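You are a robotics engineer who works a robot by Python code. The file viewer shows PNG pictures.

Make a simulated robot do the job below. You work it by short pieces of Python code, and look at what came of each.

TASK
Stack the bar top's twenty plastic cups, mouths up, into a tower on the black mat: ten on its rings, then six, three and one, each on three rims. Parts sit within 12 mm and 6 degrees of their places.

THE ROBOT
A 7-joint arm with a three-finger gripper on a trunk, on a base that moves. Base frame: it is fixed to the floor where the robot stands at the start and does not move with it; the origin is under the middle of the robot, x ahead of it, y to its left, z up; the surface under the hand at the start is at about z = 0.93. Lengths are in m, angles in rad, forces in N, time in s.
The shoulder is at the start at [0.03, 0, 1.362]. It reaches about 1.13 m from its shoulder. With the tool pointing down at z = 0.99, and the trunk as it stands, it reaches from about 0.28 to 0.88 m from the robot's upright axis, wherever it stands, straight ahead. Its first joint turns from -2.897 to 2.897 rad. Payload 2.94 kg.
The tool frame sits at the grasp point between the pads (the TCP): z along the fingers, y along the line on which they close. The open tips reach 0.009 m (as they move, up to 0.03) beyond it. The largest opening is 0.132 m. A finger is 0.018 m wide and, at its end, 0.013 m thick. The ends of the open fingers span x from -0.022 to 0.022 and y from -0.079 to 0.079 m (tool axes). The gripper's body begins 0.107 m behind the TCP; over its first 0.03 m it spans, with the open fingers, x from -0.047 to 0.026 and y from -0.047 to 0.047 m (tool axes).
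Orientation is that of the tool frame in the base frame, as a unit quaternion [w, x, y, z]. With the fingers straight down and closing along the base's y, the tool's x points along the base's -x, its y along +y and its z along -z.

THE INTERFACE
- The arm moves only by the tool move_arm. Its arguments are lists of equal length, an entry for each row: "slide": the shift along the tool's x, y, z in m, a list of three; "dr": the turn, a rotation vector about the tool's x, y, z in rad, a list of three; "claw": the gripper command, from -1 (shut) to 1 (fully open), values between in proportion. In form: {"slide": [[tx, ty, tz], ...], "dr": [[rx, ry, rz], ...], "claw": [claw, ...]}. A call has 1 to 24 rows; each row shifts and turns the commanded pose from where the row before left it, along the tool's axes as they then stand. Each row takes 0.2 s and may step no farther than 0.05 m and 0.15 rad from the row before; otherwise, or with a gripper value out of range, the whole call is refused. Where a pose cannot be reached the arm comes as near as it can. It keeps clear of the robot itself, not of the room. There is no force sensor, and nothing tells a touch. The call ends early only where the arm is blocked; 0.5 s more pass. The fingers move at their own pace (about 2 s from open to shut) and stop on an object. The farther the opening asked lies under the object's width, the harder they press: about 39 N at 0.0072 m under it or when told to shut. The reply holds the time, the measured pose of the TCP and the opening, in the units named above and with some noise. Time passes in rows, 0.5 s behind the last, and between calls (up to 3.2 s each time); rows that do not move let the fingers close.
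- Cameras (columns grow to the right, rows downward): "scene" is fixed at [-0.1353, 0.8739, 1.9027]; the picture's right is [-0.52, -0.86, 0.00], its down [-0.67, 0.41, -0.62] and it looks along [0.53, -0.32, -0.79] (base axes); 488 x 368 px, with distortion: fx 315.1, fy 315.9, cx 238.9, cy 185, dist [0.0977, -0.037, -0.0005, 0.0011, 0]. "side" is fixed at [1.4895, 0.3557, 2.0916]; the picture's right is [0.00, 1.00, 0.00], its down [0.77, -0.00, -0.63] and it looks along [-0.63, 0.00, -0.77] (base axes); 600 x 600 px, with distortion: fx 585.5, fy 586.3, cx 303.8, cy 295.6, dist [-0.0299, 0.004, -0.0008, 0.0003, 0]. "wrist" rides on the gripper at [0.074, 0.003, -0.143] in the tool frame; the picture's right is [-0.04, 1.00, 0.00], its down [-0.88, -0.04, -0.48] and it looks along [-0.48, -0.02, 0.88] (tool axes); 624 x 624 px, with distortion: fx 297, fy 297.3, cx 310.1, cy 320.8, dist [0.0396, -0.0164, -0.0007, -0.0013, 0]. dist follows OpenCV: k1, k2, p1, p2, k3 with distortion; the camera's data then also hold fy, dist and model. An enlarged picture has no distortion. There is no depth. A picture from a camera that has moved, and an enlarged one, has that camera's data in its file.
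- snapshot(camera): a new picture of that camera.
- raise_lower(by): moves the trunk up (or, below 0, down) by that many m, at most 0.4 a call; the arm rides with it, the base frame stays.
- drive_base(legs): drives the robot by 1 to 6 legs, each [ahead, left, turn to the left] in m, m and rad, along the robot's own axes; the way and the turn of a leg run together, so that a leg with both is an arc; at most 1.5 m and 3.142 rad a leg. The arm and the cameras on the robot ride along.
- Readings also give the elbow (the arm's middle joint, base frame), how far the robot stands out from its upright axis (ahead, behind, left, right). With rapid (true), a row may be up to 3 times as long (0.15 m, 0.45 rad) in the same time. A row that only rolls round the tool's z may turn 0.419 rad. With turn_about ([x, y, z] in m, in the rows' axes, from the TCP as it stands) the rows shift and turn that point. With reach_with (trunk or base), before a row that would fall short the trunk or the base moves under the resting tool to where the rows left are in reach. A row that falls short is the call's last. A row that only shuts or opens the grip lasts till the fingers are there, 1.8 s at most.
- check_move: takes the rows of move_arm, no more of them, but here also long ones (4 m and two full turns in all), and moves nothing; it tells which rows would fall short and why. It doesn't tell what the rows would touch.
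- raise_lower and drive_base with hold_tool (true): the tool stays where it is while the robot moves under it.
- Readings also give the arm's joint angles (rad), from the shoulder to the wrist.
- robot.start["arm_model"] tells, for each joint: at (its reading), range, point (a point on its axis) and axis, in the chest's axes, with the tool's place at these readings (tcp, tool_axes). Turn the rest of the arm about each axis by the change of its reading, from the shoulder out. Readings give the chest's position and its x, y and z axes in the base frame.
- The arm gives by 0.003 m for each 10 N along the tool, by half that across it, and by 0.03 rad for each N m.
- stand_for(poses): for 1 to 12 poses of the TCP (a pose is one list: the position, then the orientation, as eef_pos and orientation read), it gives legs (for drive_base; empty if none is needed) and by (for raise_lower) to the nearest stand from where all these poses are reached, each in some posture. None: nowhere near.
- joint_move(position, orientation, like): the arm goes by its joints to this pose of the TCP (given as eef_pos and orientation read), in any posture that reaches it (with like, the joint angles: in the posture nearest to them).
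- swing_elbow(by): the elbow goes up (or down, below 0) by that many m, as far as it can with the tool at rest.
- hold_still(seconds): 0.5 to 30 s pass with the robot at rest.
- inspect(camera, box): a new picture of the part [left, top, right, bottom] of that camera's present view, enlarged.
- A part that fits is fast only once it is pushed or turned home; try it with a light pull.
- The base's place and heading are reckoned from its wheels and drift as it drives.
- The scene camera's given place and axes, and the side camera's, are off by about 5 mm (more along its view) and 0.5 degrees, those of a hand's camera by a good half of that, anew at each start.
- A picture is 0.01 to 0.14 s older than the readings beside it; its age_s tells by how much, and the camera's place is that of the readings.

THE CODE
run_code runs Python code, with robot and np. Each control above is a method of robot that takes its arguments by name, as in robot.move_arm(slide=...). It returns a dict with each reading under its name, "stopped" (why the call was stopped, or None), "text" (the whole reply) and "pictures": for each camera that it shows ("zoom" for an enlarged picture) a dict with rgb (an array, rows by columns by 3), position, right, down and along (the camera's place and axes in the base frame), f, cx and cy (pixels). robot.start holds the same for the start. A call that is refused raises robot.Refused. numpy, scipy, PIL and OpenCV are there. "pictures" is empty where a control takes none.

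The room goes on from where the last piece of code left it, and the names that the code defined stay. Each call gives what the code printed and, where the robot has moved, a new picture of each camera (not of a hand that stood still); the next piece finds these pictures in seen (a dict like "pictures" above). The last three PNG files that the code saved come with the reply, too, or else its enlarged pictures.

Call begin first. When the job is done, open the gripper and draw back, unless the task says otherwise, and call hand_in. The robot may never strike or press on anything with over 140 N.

Request:
begin()

```text
The code runs in /workdir/runs/start0.
t: 0.0
eef_pos: [0.5179, -0.1477, 1.2253]
orientation: [-0.001, 0.001, 1.0, -0.001]
grip_width: 0.1322
joint angles: [0.298, 0.089, 0.483, 1.756, 0.002, 0.81, -0.298]
elbow: [0.1993, -0.0495, 1.7485]
trunk travel left (down, up): [-0.426, 0.114]
robot x, y, heading: [0.0007, -0.0004, 0.001]
stands out: [0.579, 0.27, 0.282, 0.27]
chest position: [0.0058, 0.0001, 1.3606]
chest axes: [[1.0, 0.0, -0.0039], [0.0, 1.0, 0.0001], [0.0039, -0.0001, 1.0]]
at 0 s; pictures: scene, wrist, side
```

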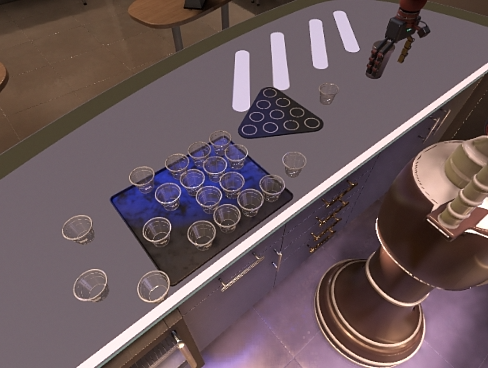

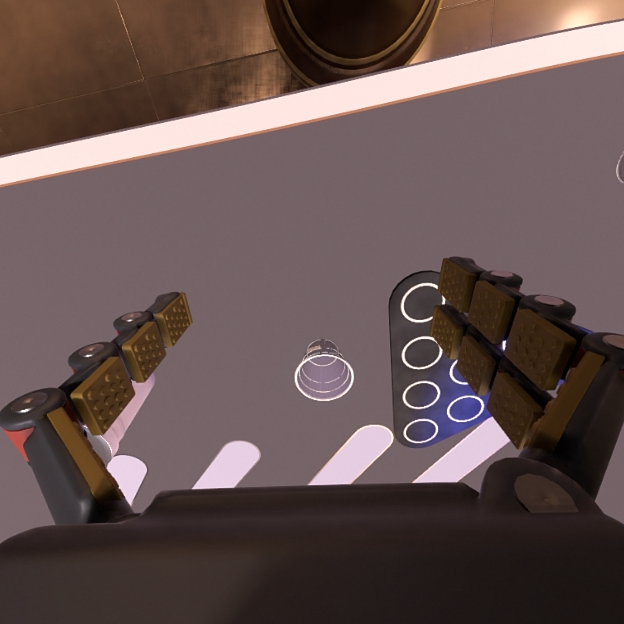

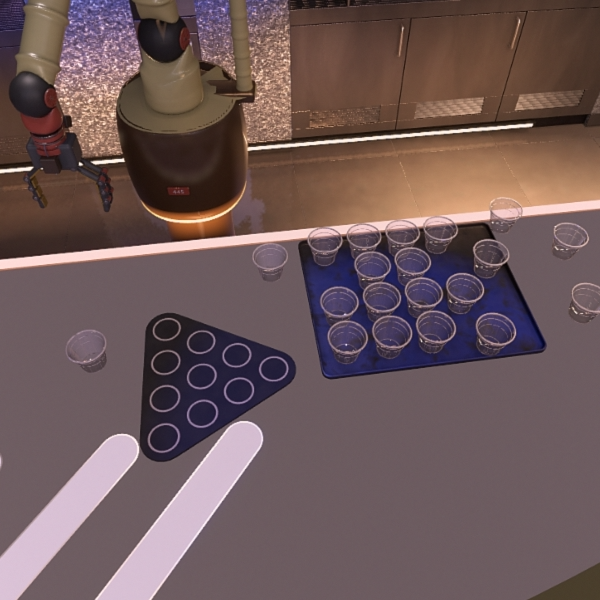

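```python
import json, os
for k,v in robot.start.items():
    if k!='pictures': print(k, v)
for k,v in robot.start['pictures'].items():
    print(k, {a:(b if a!='rgb' else b.shape) for a,b in v.items()})
print([m for m in dir(robot) if not m.startswith('_')])
r=robot.inspect(camera='side', box=[290,180,600,400])
print(r['text'])
r=robot.inspect(camera='side', box=[50,230,310,480])
r=robot.inspect(camera='wrist', box=[270,320,380,430])
```

```text
stopped None
text t: 0.0
eef_pos: [0.5179, -0.1477, 1.2253]
orientation: [-0.001, 0.001, 1.0, -0.001]
grip_width: 0.1322
joint angles: [0.298, 0.089, 0.483, 1.756, 0.002, 0.81, -0.298]
elbow: [0.1993, -0.0495, 1.7485]
trunk travel left (down, up): [-0.426, 0.114]
robot x, y, heading: [0.0007, -0.0004, 0.001]
stands out: [0.579, 0.27, 0.282, 0.27]
chest position: [0.0058, 0.0001, 1.3606]
chest axes: [[1.0, 0.0, -0.0039], [0.0, 1.0, 0.0001], [0.0039, -0.0001, 1.0]]
t 0.0
eef_pos [0.5179, -0.1477, 1.2253]
orientation [-0.001, 0.001, 1.0, -0.001]
grip_width 0.1322
joint angles [0.298, 0.089, 0.483, 1.756, 0.002, 0.81, -0.298]
elbow [0.1993, -0.0495, 1.7485]
trunk travel left (down, up) [-0.426, 0.114]
robot x, y, heading [0.0007, -0.0004, 0.001]
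stands out [0.579, 0.27, 0.282, 0.27]
chest position [0.0058, 0.0001, 1.3606]
chest axes [[1.0, 0.0, -0.0039], [0.0, 1.0, 0.0001], [0.0039, -0.0001, 1.0]]
arm_model {'at': [0.2981, 0.08954, 0.48328, 1.7565, 0.00105, 0.80948, -0.29897], 'range': [[-2.86234, 2.86234], [-1.46608, 2.05949], [-0.45379, 1.65806], [0.03491, 2.56563], [-2.86234, 2.86234], [-2.00713, 2.00713], [-3.00197, 3.00197]], 'point': [[0.0253, 0.0001, -0.1768], [0.0246, 0.0001, 0.0012], [0.0429, -0.0058, 0.224], [0.1915, -0.0516, 0.3899], [0.3107, -0.0882, 0.3297], [0.5062, -0.1481, 0.1374], [0.5067, -0.1481, 0.0674]], 'axis': [[0.0039, -0.0001, -1.0], [0.2938, 0.9559, 0.0011], [0.2938, 0.9559, 0.0011], [0.2938, 0.9559, 0.0011], [0.6965, -0.2133, -0.6851], [0.2945, 0.9557, 0.0019], [0.0069, -0.0002, -1.0]], 'slides': [False, False, False, False, False, False, False], 'tcp': [0.5081, -0.1481, -0.1306], 'tool_axes': [[-1.0, -0.0001, -0.0069], [-0.0001, 1.0, -0.0002], [0.0069, -0.0002, -1.0]]}
scene {'position': array([-0.1353,  0.8739,  1.9027]), 'right': array([-0.5163, -0.8564,  0.    ]), 'down': array([-0.6724,  0.4053, -0.6194]), 'along': array([ 0.5304, -0.3197, -0.7851]), 'f': 315.1, 'cx': 238.9, 'cy': 185.0, 'fy': 315.9, 'dist': array([ 0.0977, -0.037 , -0.0005,  0.0011,  0.    ]), 'model': 'radial', 'age_s': 0.1, 'rgb': (368, 488, 3)}
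wrist {'position': array([ 0.4454, -0.1448,  1.3687]), 'right': array([4.270e-02, 9.991e-01, 1.000e-04]), 'down': array([ 0.8794, -0.0376,  0.4747]), 'along': array([ 0.4743, -0.0202, -0.8802]), 'f': 297.0, 'cx': 310.1, 'cy': 320.8, 'fy': 297.3, 'dist': array([ 0.0396, -0.0164, -0.0007, -0.0013,  0.    ]), 'model': 'radial', 'age_s': 0.116, 'rgb': (624, 624, 3)}
side {'position': array([1.4895, 0.3557, 2.0916]), 'right': array([0.0011, 1.    , 0.    ]), 'down': array([ 0.7749, -0.0008, -0.632 ]), 'along': array([-6.320e-01,  7.000e-04, -7.749e-01]), 'f': 585.5, 'cx': 303.8, 'cy': 295.6, 'fy': 586.3, 'dist': array([-0.0299,  0.004 , -0.0008,  0.0003,  0.    ]), 'model': 'radial', 'age_s': 0.127, 'rgb': (600, 600, 3)}
['Refused', 'start']
1.92 times; it has an f, cx and cy of its own
at 0 s; pictures: 002_zoom.png, 003_zoom.png, 004_zoom.png
```

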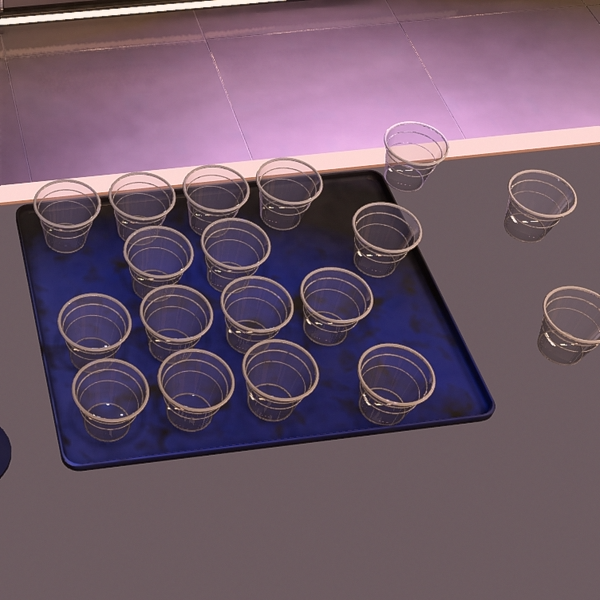

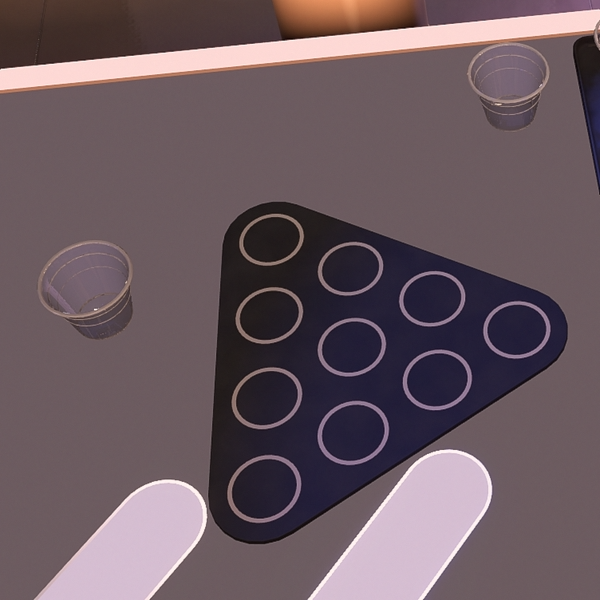

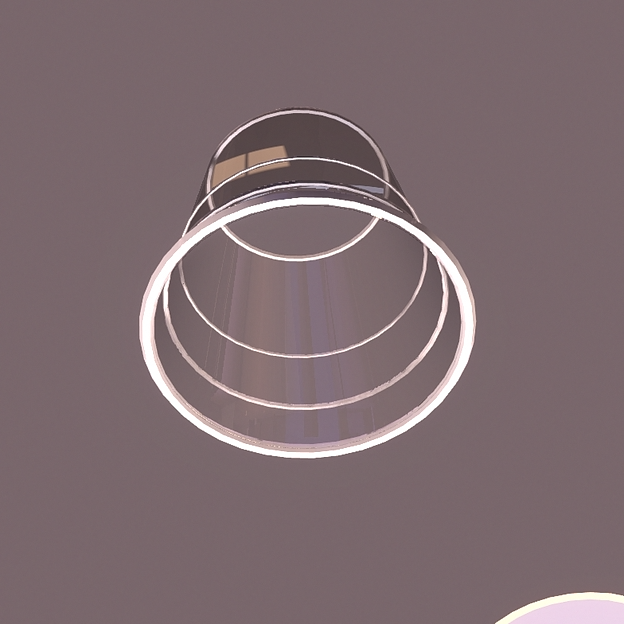

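```python
import cv2
from PIL import Image, ImageDraw
from scipy.spatial.transform import Rotation as Rot
from scipy.optimize import least_squares
np.set_printoptions(precision=4, suppress=True, linewidth=150)
def camR(c): 
    M=np.array([c['right'],c['down'],c['along']],float)
    u,s,vt=np.linalg.svd(M); return u@vt
def Kof(c): return np.array([[c['f'],0,c['cx']],[0,c.get('fy',c['f']),c['cy']],[0,0,1.]])
def Dof(c): 
    d=c.get('dist',None); return np.zeros(5) if d is None else np.array(d,float)
def proj(c,P):
    P=np.atleast_2d(P); q=(P-np.array(c['position']))@camR(c).T
    x=q[:,0]/q[:,2]; y=q[:,1]/q[:,2]; k1,k2,p1,p2,k3=Dof(c); r2=x*x+y*y
    s=1+k1*r2+k2*r2**2+k3*r2**3
    xd=x*s+2*p1*x*y+p2*(r2+2*x*x); yd=y*s+p1*(r2+2*y*y)+2*p2*x*y
    K=Kof(c); return np.c_[K[0,0]*xd+K[0,2],K[1,1]*yd+K[1,2]]
def ray(c,uv):
    uv=np.array(uv,float).reshape(-1,1,2)
    n=cv2.undistortPoints(uv,Kof(c),Dof(c)).reshape(-1,2)
    d=np.c_[n,np.ones(len(n))]@camR(c); return d/np.linalg.norm(d,axis=1)[:,None]
def back(c,uv,z):
    d=ray(c,uv); p=np.array(c['position']); t=(z-p[2])/d[:,2]; return p+d*t[:,None]
def tri(obs):
    A=np.zeros((3,3));b=np.zeros(3)
    for c,uv in obs:
        d=ray(c,uv)[0]; M=np.eye(3)-np.outer(d,d); A+=M; b+=M@np.array(c['position'])
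    return np.linalg.solve(A,b)
S=robot.start['pictures']
rings_px=[(167,329),(165,363),(164,398),(164,437),(201,341),(202,376),(202,413),(237,355),(238,390),(273,369)]
rg=back(S['side'],rings_px,0.932); print(rg)
print(np.linalg.norm(rg[0]-rg[3])/3,np.linalg.norm(rg[0]-rg[9])/3,np.linalg.norm(rg[9]-rg[3])/3)
print(tri([(S['side'],(86,347)),(S['wrist'],(324,377)),(S['scene'],(329,88))]))
print(tri([(S['side'],(167,329)),(S['wrist'],(422,302)),(S['scene'],(312,123))]))
print(tri([(S['side'],(164,437)),(S['wrist'],(421,431)),(S['scene'],(269,92))]))
print({a:(b if a!='rgb' else b.shape) for a,b in r['pictures']['zoom'].items()})
r=robot.inspect(camera='side', box=[10,100,130,220])
r=robot.inspect(camera='scene', box=[350,0,450,100])
```

```text
[[0.6488 0.0219 0.932 ]
 [0.7469 0.0315 0.932 ]
 [0.8395 0.0428 0.932 ]
 [0.934  0.0567 0.932 ]
 [0.6843 0.1092 0.932 ]
 [0.7821 0.1221 0.932 ]
 [0.8767 0.1322 0.932 ]
 [0.7245 0.1987 0.932 ]
 [0.8188 0.2076 0.932 ]
 [0.7632 0.285  0.932 ]]
0.09577495798777437 0.09564227709909201 0.0950334743276523
[ 0.7445 -0.1385  1.0044]
[0.65   0.0205 0.9413]
[0.9372 0.0569 0.9442]
{'position': array([ 0.4454, -0.1448,  1.3687]), 'right': array([0.0427, 0.9991, 0.0001]), 'down': array([ 0.8794, -0.0376,  0.4747]), 'along': array([ 0.4743, -0.0202, -0.8802]), 'f': 1685.8, 'cx': 227.5, 'cy': 5.9, 'age_s': 0.116, 'rgb': (624, 624, 3)}
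at 0 s; pictures: 005_zoom.png, 006_zoom.png
```

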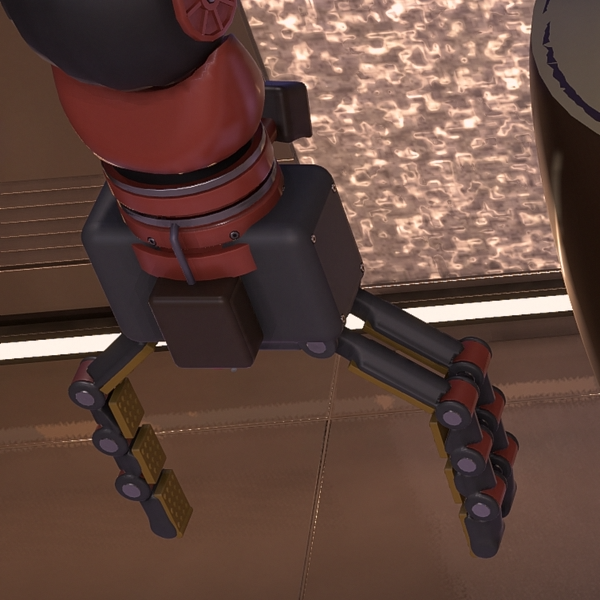

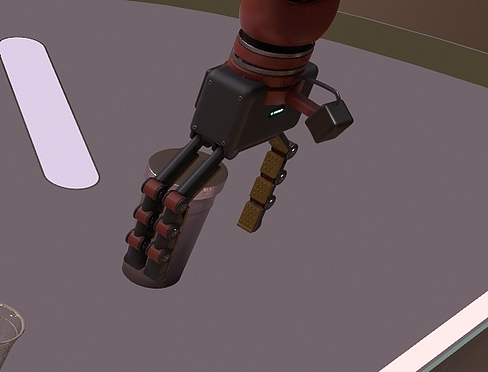

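```python
cups_px=[(86,347),(270,256),(324,240),(364,237),(402,233),(440,229),(372,266),(412,263),(491,253),(339,301),(381,297),(423,293),(464,288),(347,337),(392,333),(435,327),(495,329),(505,210),(570,236),(588,297)]
cups0=back(S['side'],cups_px,1.004)
for i,p in enumerate(cups0): print(i,p)
print('edge',back(S['side'],[(0,259),(300,229),(599,200)],0.935))
print('edge',back(S['wrist'],[(0,157),(310,87),(623,21)],0.935))
print('shaker',tri([(S['scene'],(388,36)),(S['wrist'],(95,430))]))
ST={'r':robot.start}
def q2R(q): return Rot.from_quat([q[1],q[2],q[3],q[0]]).as_matrix()
def R2q(R): 
    q=Rot.from_matrix(R).as_quat(); return [q[3],q[0],q[1],q[2]]
R0=np.diag([-1.,1,-1])
def Rz(a): return Rot.from_rotvec([0,0,a]).as_matrix()
def Rdown(yaw_deg): return Rz(np.radians(yaw_deg))@R0
def pose(r=None):
    r=r or ST['r']; return np.array(r['eef_pos']),q2R(r['orientation'])
CL={'c':1.0}
def brief(r):
    p,R=pose(r); e=Rot.from_matrix(R@R0.T).as_rotvec()
    print('t',r['t'],'p',p,'rot',np.degrees(e).round(2),'w',r['grip_width'],'stop',r['stopped'],'q',np.round(r['joint angles'],2))
def rows_to(p0,Ra,p1,Rb,step=0.04,astep=0.12,n=None):
    rv=Rot.from_matrix(Ra.T@Rb).as_rotvec()
    if n is None: n=max(1,int(np.ceil(max(np.linalg.norm(p1-p0)/step,np.linalg.norm(rv)/astep))))
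    sl=[];dr=[];R=Ra.copy()
    for i in range(n):
        sl.append((R.T@((p1-p0)/n)).tolist()); dr.append((rv/n).tolist()); R=R@Rot.from_rotvec(rv/n).as_matrix()
    return sl,dr
def goto(p,R=None,claw=None,step=0.04,astep=0.12,quiet=False):
    p0,Ra=pose(); R=Ra if R is None else R
    if claw is not None: CL['c']=claw
    sl,dr=rows_to(p0,Ra,np.array(p,float),R,step,astep)
    for i in range(0,len(sl),24):
        r=robot.move_arm(slide=sl[i:i+24],dr=dr[i:i+24],claw=[CL['c']]*len(sl[i:i+24])); ST['r']=r
        if r['stopped']: print('STOPPED',r['text']); break
    if not quiet: brief(r)
    return r
r=goto([0.70,0.12,1.25],Rdown(0))
print(r['text']); print(r.keys())
```

```text
0 [ 0.751  -0.1329  1.004 ]
1 [0.4729 0.2711 1.004 ]
2 [0.4164 0.4094 1.004 ]
3 [0.4055 0.5141 1.004 ]
4 [0.3908 0.615  1.004 ]
5 [0.3758 0.7174 1.004 ]
6 [0.5073 0.5273 1.004 ]
7 [0.4972 0.6287 1.004 ]
8 [0.4628 0.8352 1.004 ]
9 [0.6191 0.4404 1.004 ]
10 [0.607  0.5414 1.004 ]
11 [0.5948 0.6437 1.004 ]
12 [0.5792 0.7456 1.004 ]
13 [0.7235 0.4545 1.004 ]
14 [0.7126 0.5577 1.004 ]
15 [0.6959 0.6583 1.004 ]
16 [0.702  0.7958 1.004 ]
17 [0.3019 0.9067 1.004 ]
18 [0.4015 1.057  1.004 ]
19 [0.6079 1.0409 1.004 ]
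edge [[ 0.418  -0.4662  0.935 ]
 [ 0.305   0.3463  0.935 ]
 [ 0.1823  1.2324  0.935 ]]
edge [[ 0.4301 -0.5325  0.935 ]
 [ 0.3744 -0.1416  0.935 ]
 [ 0.3307  0.1956  0.935 ]]
shaker [ 0.643  -0.3164  1.2186]
t 3.0 p [0.699  0.1221 1.2536] rot [-0.23  0.11 -0.11] w 0.1322 stop None q [-0.18  0.47  0.33  1.28  0.    1.06  0.18]
t: 3.0
eef_pos: [0.699, 0.1221, 1.2536]
orientation: [-0.001, 0.001, 1.0, -0.002]
grip_width: 0.1322
joint angles: [-0.178, 0.468, 0.326, 1.279, 0.0, 1.065, 0.178]
elbow: [0.3131, 0.0513, 1.6834]
joints allow a turn about the tool's z of: [2.793, -3.142]
trunk travel left (down, up): [-0.426, 0.114]
robot x, y, heading: [0.0007, -0.0004, 0.001]
stands out: [0.754, 0.27, 0.286, 0.27]
chest position: [0.0071, 0.003, 1.3611]
chest axes: [[1.0, 0.0, -0.0057], [-0.0001, 1.0, -0.002], [0.0057, 0.002, 1.0]]
dict_keys(['stopped', 'text', 't', 'eef_pos', 'orientation', 'grip_width', 'joint angles', 'elbow', "joints allow a turn about the tool's z of", 'trunk travel left (down, up)', 'robot x, y, heading', 'stands out', 'chest position', 'chest axes', 'pictures'])
at 3 s; pictures: scene, wrist, side
```

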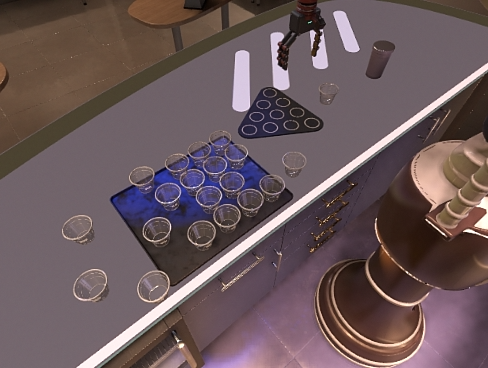

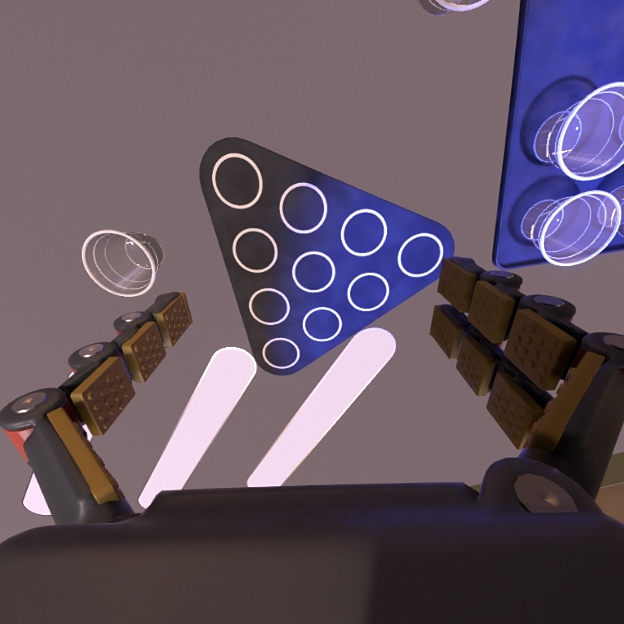

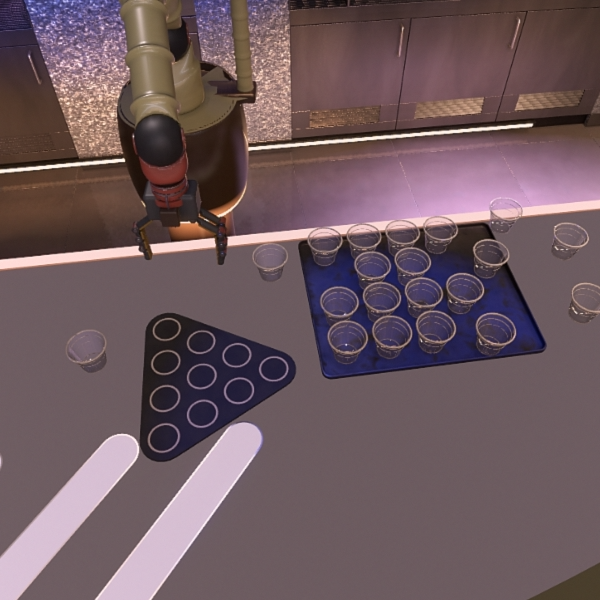

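```python
def settle(p,R,tol=0.0008,n=2):
    for i in range(n):
        p0,Ra=pose()
        if np.linalg.norm(p0-p)<tol and np.linalg.norm(Rot.from_matrix(Ra.T@R).as_rotvec())<0.004: break
        goto(p,R,quiet=True)
r=robot.snapshot(camera='wrist'); print(r.keys(), r['text'])
for i in range(5):
    c=robot.snapshot(camera='wrist')['pictures']['wrist']; print(c['position'],c['right'],c['along'],c['age_s'])
for i in range(5):
    r=robot.hold_still(seconds=0.5); ST['r']=r; brief(r)
c=robot.snapshot(camera='wrist')['pictures']['wrist']
p,R=pose(); print(R.T@(c['position']-p), camR(c)@R)
```

```text
dict_keys(['stopped', 'text', 'taken', 'pictures']) taken
[0.6264 0.1251 1.397 ] [ 0.0438  0.9991 -0.0019] [ 0.4738 -0.0225 -0.8803] 0.108
[0.6264 0.1251 1.397 ] [ 0.0438  0.9991 -0.0019] [ 0.4738 -0.0225 -0.8803] 0.108
[0.6264 0.1251 1.397 ] [ 0.0438  0.9991 -0.0019] [ 0.4738 -0.0225 -0.8803] 0.108
[0.6264 0.1251 1.397 ] [ 0.0438  0.9991 -0.0019] [ 0.4738 -0.0225 -0.8803] 0.108
[0.6264 0.1251 1.397 ] [ 0.0438  0.9991 -0.0019] [ 0.4738 -0.0225 -0.8803] 0.108
t 3.6 p [0.6993 0.1222 1.2533] rot [-0.23  0.11 -0.11] w 0.1322 stop None q [-0.18  0.47  0.33  1.28  0.    1.06  0.18]
t 4.1 p [0.6991 0.122  1.2535] rot [-0.23  0.11 -0.11] w 0.1322 stop None q [-0.18  0.47  0.33  1.28  0.    1.06  0.18]
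t 4.6 p [0.6991 0.122  1.2535] rot [-0.23  0.11 -0.11] w 0.1322 stop None q [-0.18  0.47  0.33  1.28  0.    1.06  0.18]
t 5.1 p [0.6992 0.122  1.2535] rot [-0.23  0.11 -0.11] w 0.1322 stop None q [-0.18  0.47  0.33  1.28  0.    1.06  0.18]
t 5.6 p [0.6992 0.122  1.2535] rot [-0.23  0.11 -0.11] w 0.1322 stop None q [-0.18  0.47  0.33  1.28  0.    1.06  0.18]
[ 0.0729  0.0024 -0.1432] [[-0.0419  0.9991 -0.0022]
 [-0.8788 -0.0379 -0.4757]
 [-0.4753 -0.018   0.8796]]
at 6 s; pictures: scene, wrist, side
```

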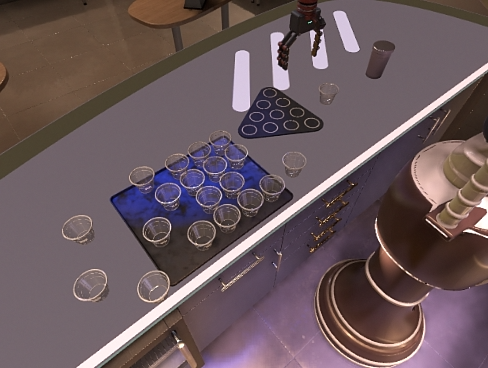

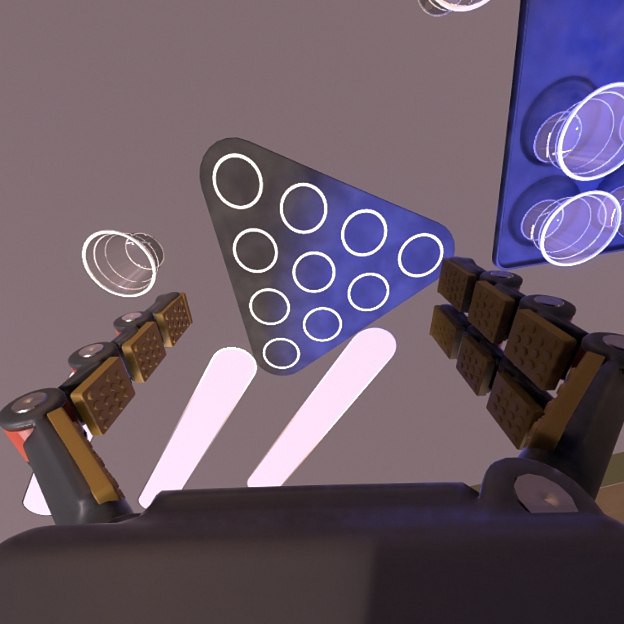

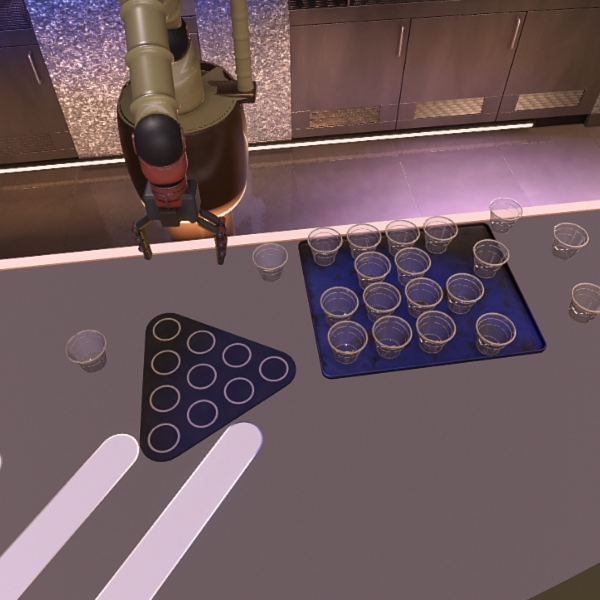

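```python
VIEWS=[]
def grab():
    r=robot.hold_still(seconds=0.5); ST['r']=r
    c=robot.snapshot(camera='wrist')['pictures']['wrist']
    c=dict(c); c['tp'],c['tR']=pose(r); return c
def Rt(yaw,tx=0,ty=0): return Rdown(yaw)@Rot.from_rotvec(np.radians([tx,ty,0])).as_matrix()
VIEWS.append(grab())
for p,R in [([0.74,0.12,1.12],Rt(0)),([0.73,0.05,1.20],Rt(45)),([0.77,0.07,1.15],Rt(90)),([0.80,0.10,1.18],Rt(135)),([0.72,0.12,1.18],Rt(0,20,0)),([0.72,0.12,1.18],Rt(0,-20,0)),([0.76,0.12,1.18],Rt(0,0,25)),([0.72,0.12,1.15],Rt(0,0,-20)),([0.73,0.19,1.20],Rt(-45)),([0.77,0.18,1.15],Rt(-90)),([0.79,0.16,1.18],Rt(-135))]:
    goto(p,R); VIEWS.append(grab())
def sheet(ims,name,cols=4,sz=400):
    rows=(len(ims)+cols-1)//cols; W=Image.new('RGB',(cols*sz,rows*sz))
    for i,a in enumerate(ims): W.paste(Image.fromarray(a).resize((sz,int(sz*a.shape[0]/a.shape[1])),Image.LANCZOS),((i%cols)*sz,(i//cols)*sz))
    W.save(name)
sheet([v['rgb'] for v in VIEWS],'sheet.png')
goto([0.70,0.12,1.2],Rt(0))
```

```text
t 8.0 p [0.7401 0.1194 1.1179] rot [ 0.46 -0.11  0.  ] w 0.1322 stop None q [-0.16  0.68  0.37  1.17  0.01  0.91  0.16]
t 11.0 p [0.7296 0.0502 1.2012] rot [-0.35  0.   45.18] w 0.1322 stop None q [-0.07  0.56  0.35  1.22 -0.    1.01 -0.71]
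t 13.4 p [0.7706 0.0708 1.1494] rot [-0.13 -0.25 90.49] w 0.1322 stop None q [-0.09  0.72  0.32  1.09  0.    1.   -1.49]
t 15.7 p [0.7997 0.0992 1.1804] rot [  0.29   0.15 134.97] w 0.1322 stop None q [-0.13  0.8   0.25  0.96  0.    1.13 -2.23]
t 20.7 p [0.7195 0.1193 1.1803] rot [-19.92   0.     0.23] w 0.1322 stop None q [-0.3   0.62  0.4   1.12 -0.37  1.13  0.47]
t 22.8 p [0.72   0.1196 1.1802] rot [19.92  0.    0.  ] w 0.1322 stop None q [-0.04  0.53  0.46  1.2   0.43  0.97 -0.21]
t 24.8 p [0.7594 0.1203 1.1814] rot [-0.23 24.96 -0.35] w 0.1322 stop None q [-0.14  1.16  0.08  0.57  0.06  1.76  0.14]
t 27.2 p [0.72   0.1202 1.1499] rot [  0.12 -20.15   0.23] w 0.1322 stop None q [-0.2   0.34  0.62  1.4  -0.15  0.44  0.31]
t 29.8 p [0.7315 0.1897 1.1988] rot [ -0.35   0.   -45.18] w 0.1322 stop None q [-0.26  0.59  0.4   1.08 -0.    1.07  1.06]
t 32.1 p [0.77   0.18   1.1496] rot [ -0.     0.51 -90.16] w 0.1322 stop None q [-0.23  0.74  0.37  0.96  0.01  1.06  1.8 ]
t 34.3 p [0.7888 0.1599 1.1799] rot [  -0.     -0.29 -135.18] w 0.1322 stop None q [-0.21  0.77  0.32  0.91 -0.    1.14  2.57]
t 39.4 p [0.7003 0.1212 1.2011] rot [ 0.    0.23 -0.23] w 0.1322 stop None q [-0.18  0.47  0.45  1.22  0.    0.99  0.18]
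at 39 s; pictures: scene, wrist, side, sheet.png
```

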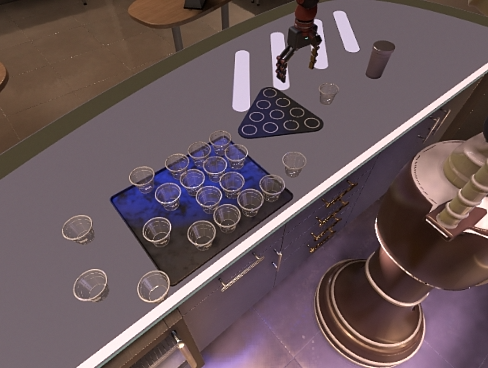

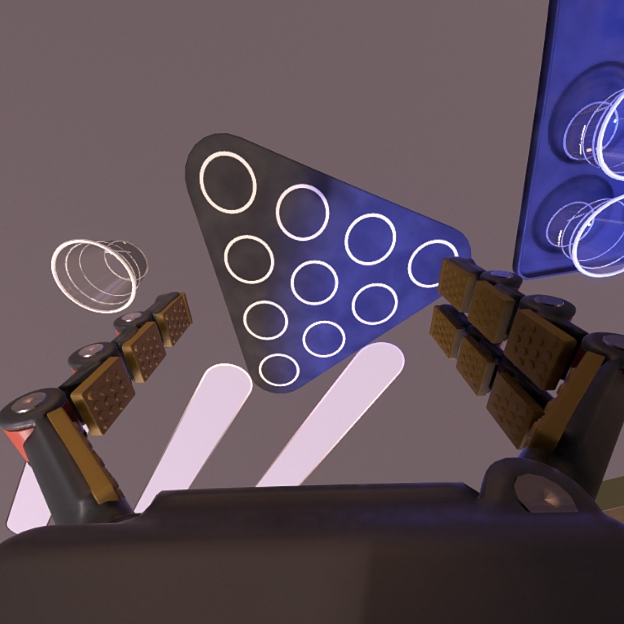

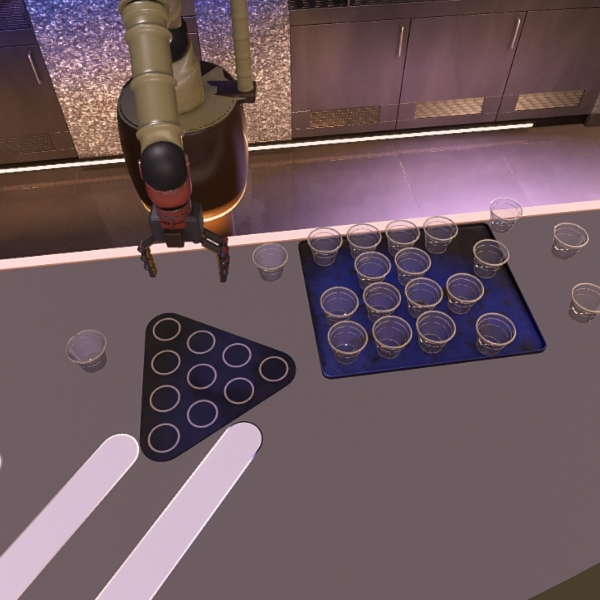

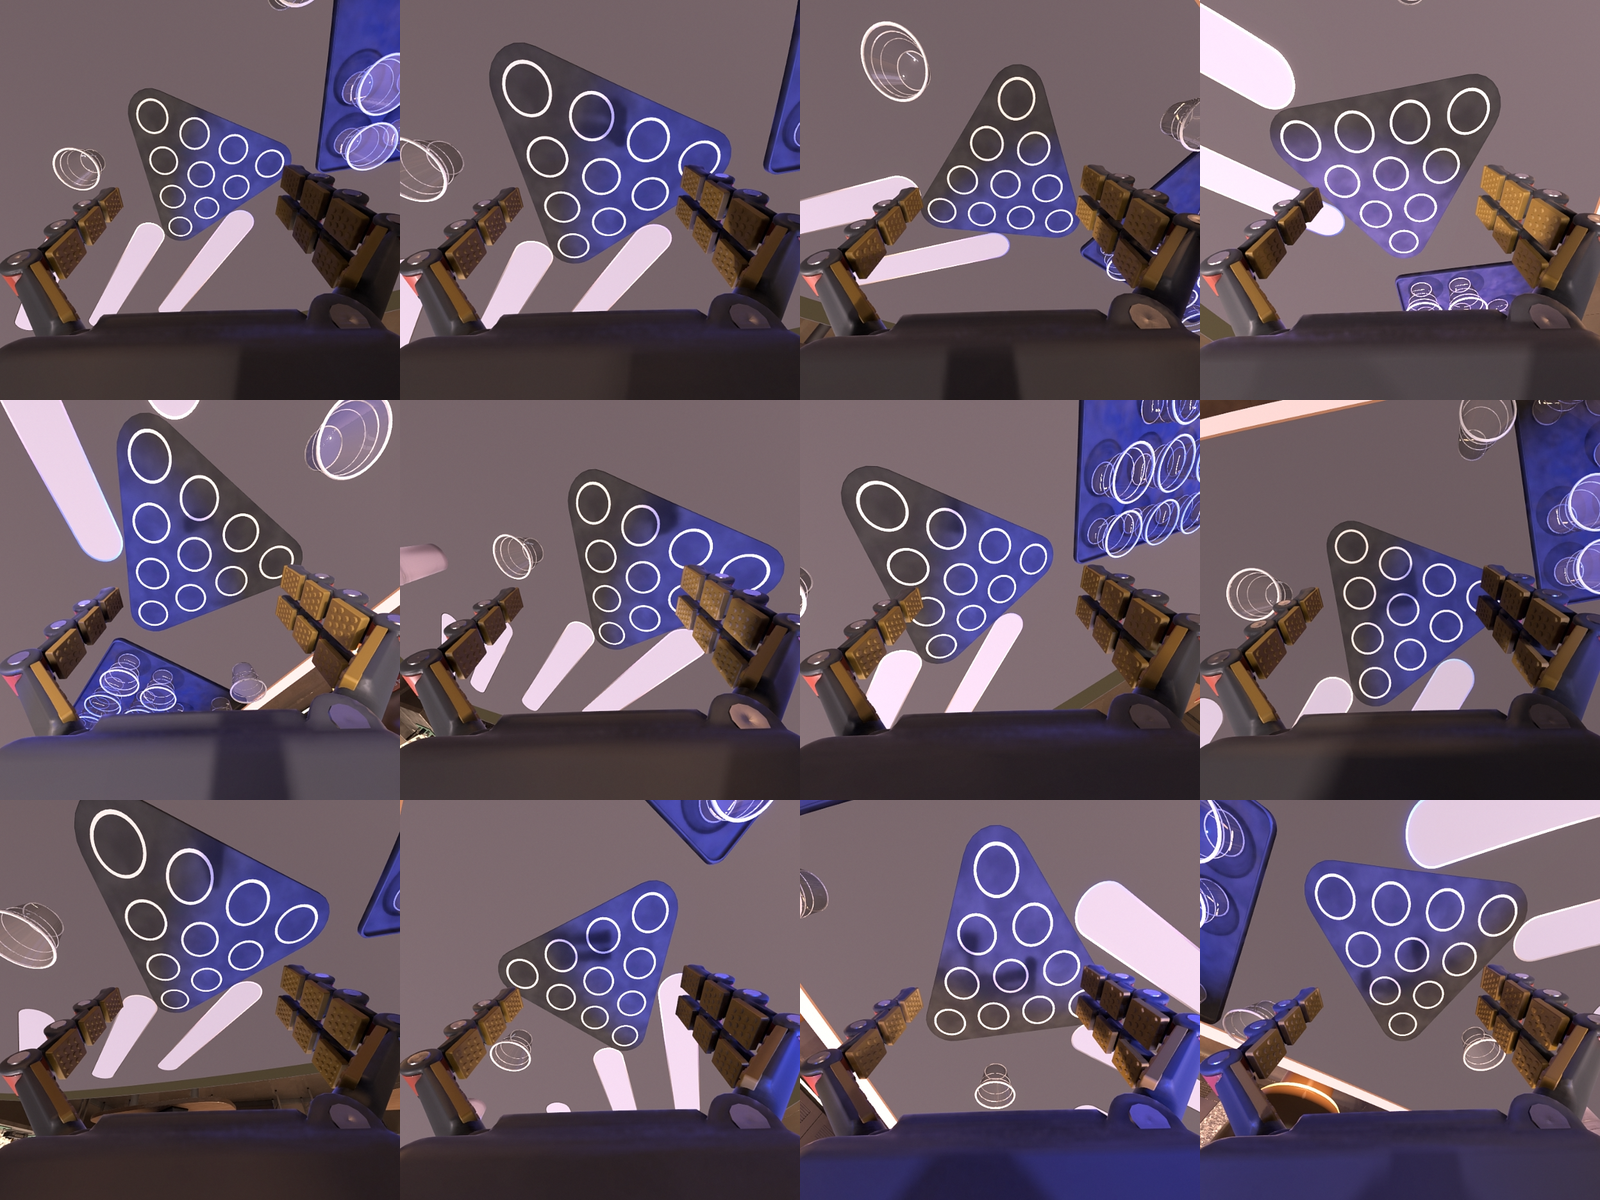

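```python
from scipy.ndimage import map_coordinates, gaussian_filter, gaussian_filter1d
def gray(c):
    if 'g' not in c: c['g']=c['rgb'][:,:,:2].astype(float).mean(2)
    return c['g']
def circ(ctr,rad,n=72,ax=None):
    a=np.linspace(0,2*np.pi,n,endpoint=False); P=np.c_[np.cos(a),np.sin(a),0*a]*rad
    if ax is not None: P=P@ax.T
    return P+np.array(ctr)
def samp(c,uv): return map_coordinates(gray(c),[uv[:,1],uv[:,0]],order=1,cval=0)
def ridge_pts(c,ctr,rad,w=0.008,n=72,thr=60):
    a=np.linspace(0,2*np.pi,n,endpoint=False); rr=rad+np.linspace(-w,w,41)
    P=np.stack([np.outer(np.cos(a),rr),np.outer(np.sin(a),rr),np.zeros((n,41))],-1)+np.array(ctr)
    I=samp(c,proj(c,P.reshape(-1,3))).reshape(n,41); out=[]
    for i in range(n):
        v=I[i]; k=v.argmax(); base=max(v[:3].mean(),v[-3:].mean())
        if v[k]-base<thr: continue
        h=(v[k]+base)/2; lo=k; hi=k
        while lo>0 and v[lo]>h: lo-=1
        while hi<40 and v[hi]>h: hi+=1
        if v[lo]>h or v[hi]>h: continue
        l=lo+(h-v[lo])/(v[lo+1]-v[lo]); u=hi-(h-v[hi])/(v[hi-1]-v[hi])
        r_=np.interp((l+u)/2,np.arange(41),rr); out.append(np.array(ctr)+[r_*np.cos(a[i]),r_*np.sin(a[i]),0])
    return np.array(out)
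def fitc(P):
    A=np.c_[2*P[:,0],2*P[:,1],np.ones(len(P))]; s=np.linalg.lstsq(A,(P[:,:2]**2).sum(1),rcond=None)[0]
    r=np.sqrt(s[2]+s[0]**2+s[1]**2); return s[:2],r,np.hypot(P[:,0]-s[0],P[:,1]-s[1])-r
rg=back(S['side'],rings_px,0.940)
OBS=[]
for vi,c in enumerate(VIEWS):
    for j in range(10):
        ctr=rg[j].copy(); ok=True
        for it,w in enumerate([0.016,0.010,0.008]):
            P=ridge_pts(c,ctr,0.033,w)
            if len(P)<30: ok=False;break
            xy,r_,e=fitc(P); ctr[:2]=xy
        if ok and len(P)>=66 and e.std()<0.0005: OBS.append((vi,j,proj(c,P),ctr.copy(),r_))
print(len(OBS)); 
for vi in range(len(VIEWS)):
    o=[x for x in OBS if x[0]==vi]; print(vi,len(o),np.mean([x[3]-rg[x[1]] for x in o],0),np.mean([x[4] for x in o]))
def corr(c,h):
    d={k:v for k,v in c.items()}; M=camR(c)
    d['position']=np.array(c['position'])+M.T@h[:3]
    M2=Rot.from_rotvec(h[3:6]).as_matrix()@M; d['right'],d['down'],d['along']=M2; return d
def res(x):
    h=x[:6]; z=x[6]; rad=x[7]; C=x[8:].reshape(10,2); cs=[corr(c,h) for c in VIEWS]; out=[]
    for vi,j,uv,_,_ in OBS:
        P=back(cs[vi],uv[::3],z); out.append(np.hypot(P[:,0]-C[j,0],P[:,1]-C[j,1])-rad)
    return np.concatenate(out)*1000
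s=least_squares(res,np.r_[np.zeros(6),0.94,0.033,rg[:,:2].ravel()],x_scale=0.001)
print('rms',np.sqrt(np.mean(s.fun**2)),'h',s.x[:6],'z',s.x[6],'rad',s.x[7]); HE=s.x[:6].copy()
RING=np.c_[s.x[8:].reshape(10,2),np.full(10,s.x[6])]; RRAD=s.x[7]; print(RING)
print([np.linalg.norm(RING[a]-RING[b]).round(4) for a,b in [(0,1),(1,2),(2,3),(0,4),(4,7),(7,9),(3,6),(6,8),(8,9)]])
print(np.sqrt(np.diag(np.linalg.inv(s.jac.T@s.jac)))[:8]*np.sqrt(np.mean(s.fun**2)))
```

```text
112
0 10 [-0.0023  0.0002  0.    ] 0.032145451826858434
1 9 [-0.0019 -0.0002  0.    ] 0.03222371276451465
2 10 [-0.0001 -0.002   0.    ] 0.03216534364894916
3 10 [ 0.003  -0.0052  0.    ] 0.03208478131029347
4 9 [ 0.0072 -0.0027  0.    ] 0.0320172816185684
5 7 [-0.0022  0.0022  0.    ] 0.03215696590054768
6 9 [-0.0011 -0.0002  0.    ] 0.0322232413222272
7 9 [ 0.0004 -0.0007  0.    ] 0.03232861982712423
8 10 [-0.0026  0.0008  0.    ] 0.03203474457247619
9 10 [-0.0008  0.0046  0.    ] 0.03214423317510895
10 9 [0.0046 0.0066 0.    ] 0.0321599390018248
11 10 [0.0081 0.0042 0.    ] 0.032181063045190854
rms 0.6436175547966635 h [-0.0008  0.0029  0.0071  0.0016 -0.0017 -0.001 ] z 0.9392040936612359 rad 0.03184461418191345
[[0.6573 0.0238 0.9392]
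 [0.7524 0.035  0.9392]
 [0.8475 0.0462 0.9392]
 [0.9426 0.0573 0.9392]
 [0.6952 0.1118 0.9392]
 [0.7903 0.123  0.9392]
 [0.8854 0.1342 0.9392]
 [0.733  0.1997 0.9392]
 [0.8282 0.2109 0.9392]
 [0.771  0.2879 0.9392]]
[np.float64(0.0957), np.float64(0.0957), np.float64(0.0958), np.float64(0.0958), np.float64(0.0957), np.float64(0.096), np.float64(0.0958), np.float64(0.0957), np.float64(0.0959)]
[0.0002 0.0002 0.0002 0.0003 0.0004 0.0003 0.0002 0.    ]
at 39 s; pictures: none, as the robot has not moved
```

```python
for vi,c in enumerate(VIEWS):
    c1=corr(c,HE)
    def rv(h):
        cc=corr(c1,h); out=[]
        for v,j,uv,_,_ in OBS:
            if v!=vi: continue
            P=back(cc,uv,RING[0,2]); out.append(np.hypot(P[:,0]-RING[j,0],P[:,1]-RING[j,1])-RRAD)
        return np.concatenate(out)*1000
    s1=least_squares(rv,np.zeros(6),x_scale=0.001)
    c2=corr(c1,s1.x); p,R=c['tp'],c['tR']
    d=back(c1,proj(c2,RING[5]),RING[0,2])[0]-RING[5]
    print(vi,'rms0 %.2f rms %.3f'%(np.sqrt(np.mean(rv(np.zeros(6))**2)),np.sqrt(np.mean(s1.fun**2))),'dpos',(c2['position']-c1['position'])*1000,'drot',(camR(c1).T@s1.x[3:])*1000,'plane',d[:2]*1000, 'cam in tool',R.T@(c['position']-p))
```

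```text
0 rms0 0.52 rms 0.116 dpos [ 0.9822 -0.6765 -0.595 ] drot [-2.2563 -0.5358 -0.6057] plane [-0.504  -0.4408] cam in tool [ 0.0729  0.0024 -0.1432]
1 rms0 0.63 rms 0.094 dpos [ 0.2624  0.4375 -0.1746] drot [-0.9119  0.5799 -0.1588] plane [-0.4076 -0.7451] cam in tool [ 0.0726  0.003  -0.1437]
2 rms0 0.63 rms 0.102 dpos [ 0.1128 -0.9642 -0.4848] drot [-0.6839 -0.4559  0.3084] plane [0.1561 0.8597] cam in tool [ 0.0728  0.0026 -0.1429]
3 rms0 0.61 rms 0.118 dpos [-0.134  -0.6393  0.719 ] drot [-2.3291  1.412  -0.2351] plane [-0.3921 -0.5334] cam in tool [ 0.0744  0.0015 -0.1427]
4 rms0 0.67 rms 0.092 dpos [ 0.3162 -1.0282  1.8518] drot [-0.2378  1.1058 -1.1961] plane [-0.3728  0.6555] cam in tool [ 0.0744  0.0015 -0.142 ]
5 rms0 0.85 rms 0.094 dpos [ 1.5196 -1.2342  0.5232] drot [-0.5247 -2.8587  0.5291] plane [-0.4753  1.1253] cam in tool [ 0.0724  0.0048 -0.1438]
6 rms0 0.52 rms 0.098 dpos [0.5685 1.7589 0.0502] drot [ 4.0392 -2.7362  1.1632] plane [ 0.584  -0.0296] cam in tool [ 0.0727  0.0037 -0.1444]
7 rms0 0.86 rms 0.098 dpos [0.7471 1.1904 0.081 ] drot [-0.0772 -2.3067  1.4475] plane [ 0.1647 -1.1767] cam in tool [ 0.0725  0.0024 -0.1439]
8 rms0 0.66 rms 0.102 dpos [-0.4058 -0.5111 -0.5886] drot [-2.1357 -0.2724  0.7688] plane [ 0.855  -0.0287] cam in tool [ 0.0715  0.0028 -0.1433]
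9 rms0 0.66 rms 0.107 dpos [ 0.7071 -0.5708 -0.1578] drot [-0.3769  0.1079 -1.5151] plane [-0.8759  0.2075] cam in tool [ 0.0737  0.0039 -0.1443]
10 rms0 0.75 rms 0.115 dpos [-0.3033 -1.0147  0.5714] drot [-1.6423 -1.2822  1.0027] plane [0.8586 0.5802] cam in tool [ 0.0742  0.0049 -0.1431]
11 rms0 0.22 rms 0.125 dpos [ 0.6571 -0.391  -0.378 ] drot [-0.7271 -2.2085  0.5241] plane [0.184  0.0157] cam in tool [ 0.0749  0.0051 -0.1451]
at 39 s; pictures: none, as the robot has not moved
```

```python
def zoom_at(c_full,P,half):
    uv=proj(corr(c_full,HE),P)[0]
    l=int(np.clip(uv[0]-half,0,624-2*half)); t=int(np.clip(uv[1]-half,0,624-2*half))
    z=dict(robot.inspect(camera='wrist',box=[l,t,l+2*half,t+2*half])['pictures']['zoom']); return corr(z,HE)
CV=[]
for p,R in [([0.80,-0.135,1.10],Rt(0)),([0.70,-0.135,1.09],Rt(0,0,-20)),([0.755,-0.06,1.09],Rt(-90,0,-20))]:
    goto(p,R); c=grab(); CV.append(zoom_at(c,[0.752,-0.135,0.98],80))
```

```text
t 42.2 p [ 0.8024 -0.136   1.0975] rot [ 0.    0.23 -0.11] w 0.1322 stop None q [ 0.18  0.88  0.34  0.87  0.    1.04 -0.17]
t 44.4 p [ 0.6971 -0.1351  1.0921] rot [  0.35 -20.51  -0.12] w 0.1322 stop None q [ 0.24  0.39  0.7   1.41  0.3   0.31 -0.51]
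t 49.0 p [ 0.7568 -0.0605  1.0873] rot [-15.96 -15.71 -88.74] w 0.1322 stop None q [-0.04  0.68  0.61  0.94 -0.43  0.97  1.87]
at 49 s; pictures: scene, wrist, side, 062_zoom.png, 066_zoom.png, 070_zoom.png
```

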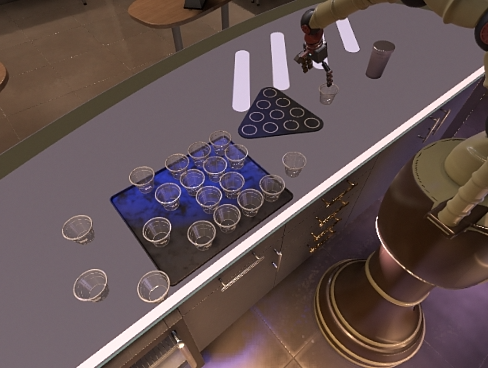

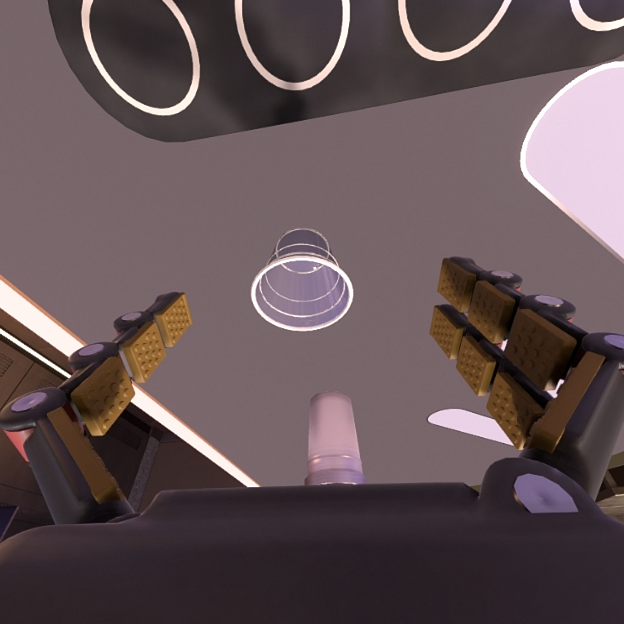

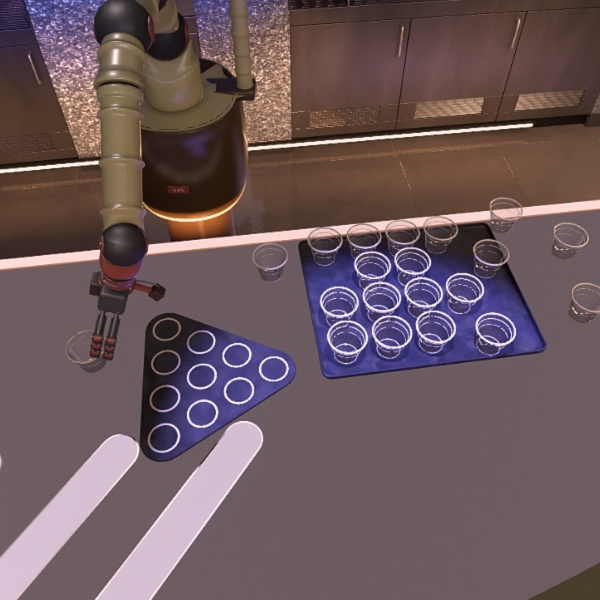

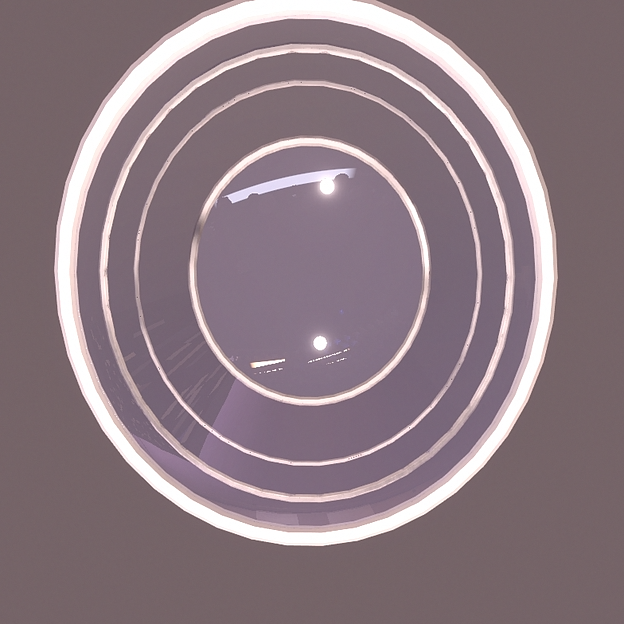

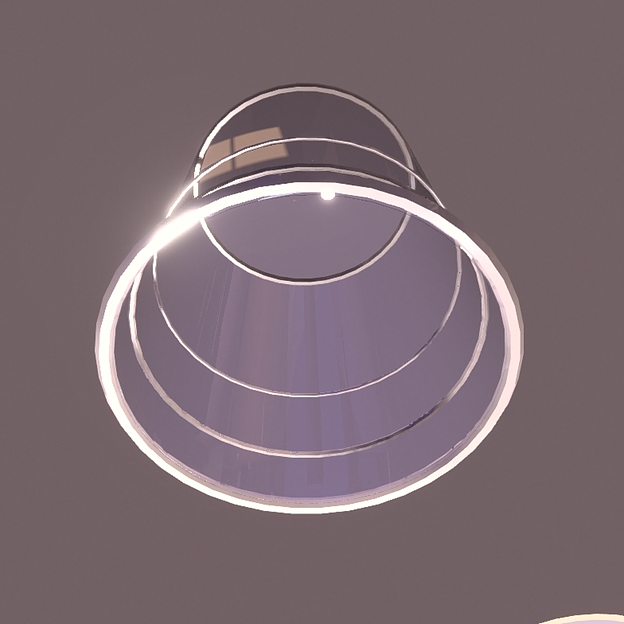

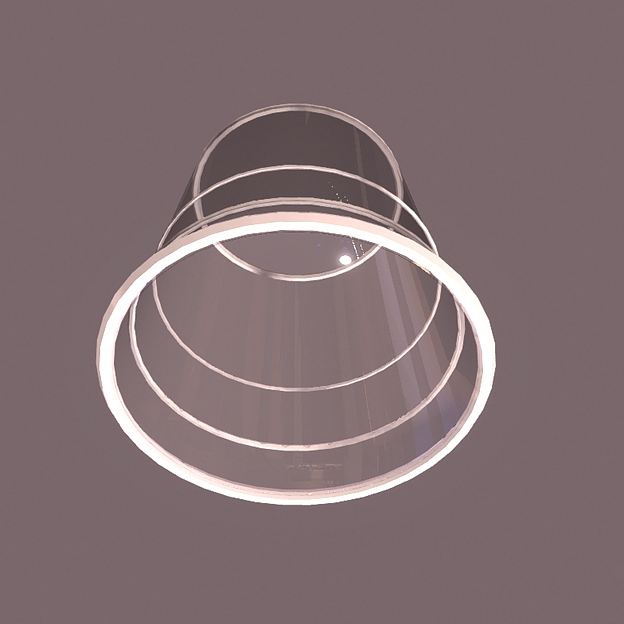

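```python
ext={'rim':[(55,558,None,547),(95,524,182,514),(96,496,212,505)],'rib1':[(103,510,47,498),(130,486,169,455),(131,464,200,448)],'rib2':[(138,479,82,464),(155,461,139,395),(153,441,166,390)],'base':[(190,431,137,406),(193,417,85,285),(193,404,103,281)]}
for k,e in ext.items():
    def f(x):
        out=[]
        for c,ee in zip(CV,e):
            uv=proj(c,circ(x[:3],x[3],720)); m=(uv[:,0].min(),uv[:,0].max(),uv[:,1].min(),uv[:,1].max())
            out+=[a-b for a,b in zip(m,ee) if b is not None]
        return np.array(out)
    s=least_squares(f,[0.752,-0.135,0.98,0.04],x_scale=0.001); print(k,s.x,s.fun.round(1))
goto([0.62,-0.02,1.2],Rt(0))
```

```text
rim [ 0.7491 -0.1358  1.0025  0.0456] [ 1.9 -0.2  3.6  4.   2.2 -8.4 -3.2  3.7  3.   8.   2.6]
rib1 [ 0.7486 -0.1359  0.9886  0.0393] [ 0.2  1.2  3.1  3.4  3.2  1.9 -6.4 -3.6  0.8 -0.3  4.9  4.1]
rib2 [ 0.7486 -0.1357  0.9707  0.0354] [-0.6  2.1  3.   1.7  2.2  1.8 -5.1 -3.1  1.3  0.2  4.4  3. ]
base [ 0.7488 -0.1357  0.9332  0.0284] [-0.1  0.8  2.5  1.9  2.2  2.1 -4.1 -2.9  0.4  0.8  3.9  2.2]
t 52.7 p [ 0.6187 -0.0181  1.2005] rot [ 0.   -0.11  0.23] w 0.1322 stop None q [ 0.04  0.19  0.64  1.43  0.    0.87 -0.04]
at 53 s; pictures: scene, wrist, side
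```

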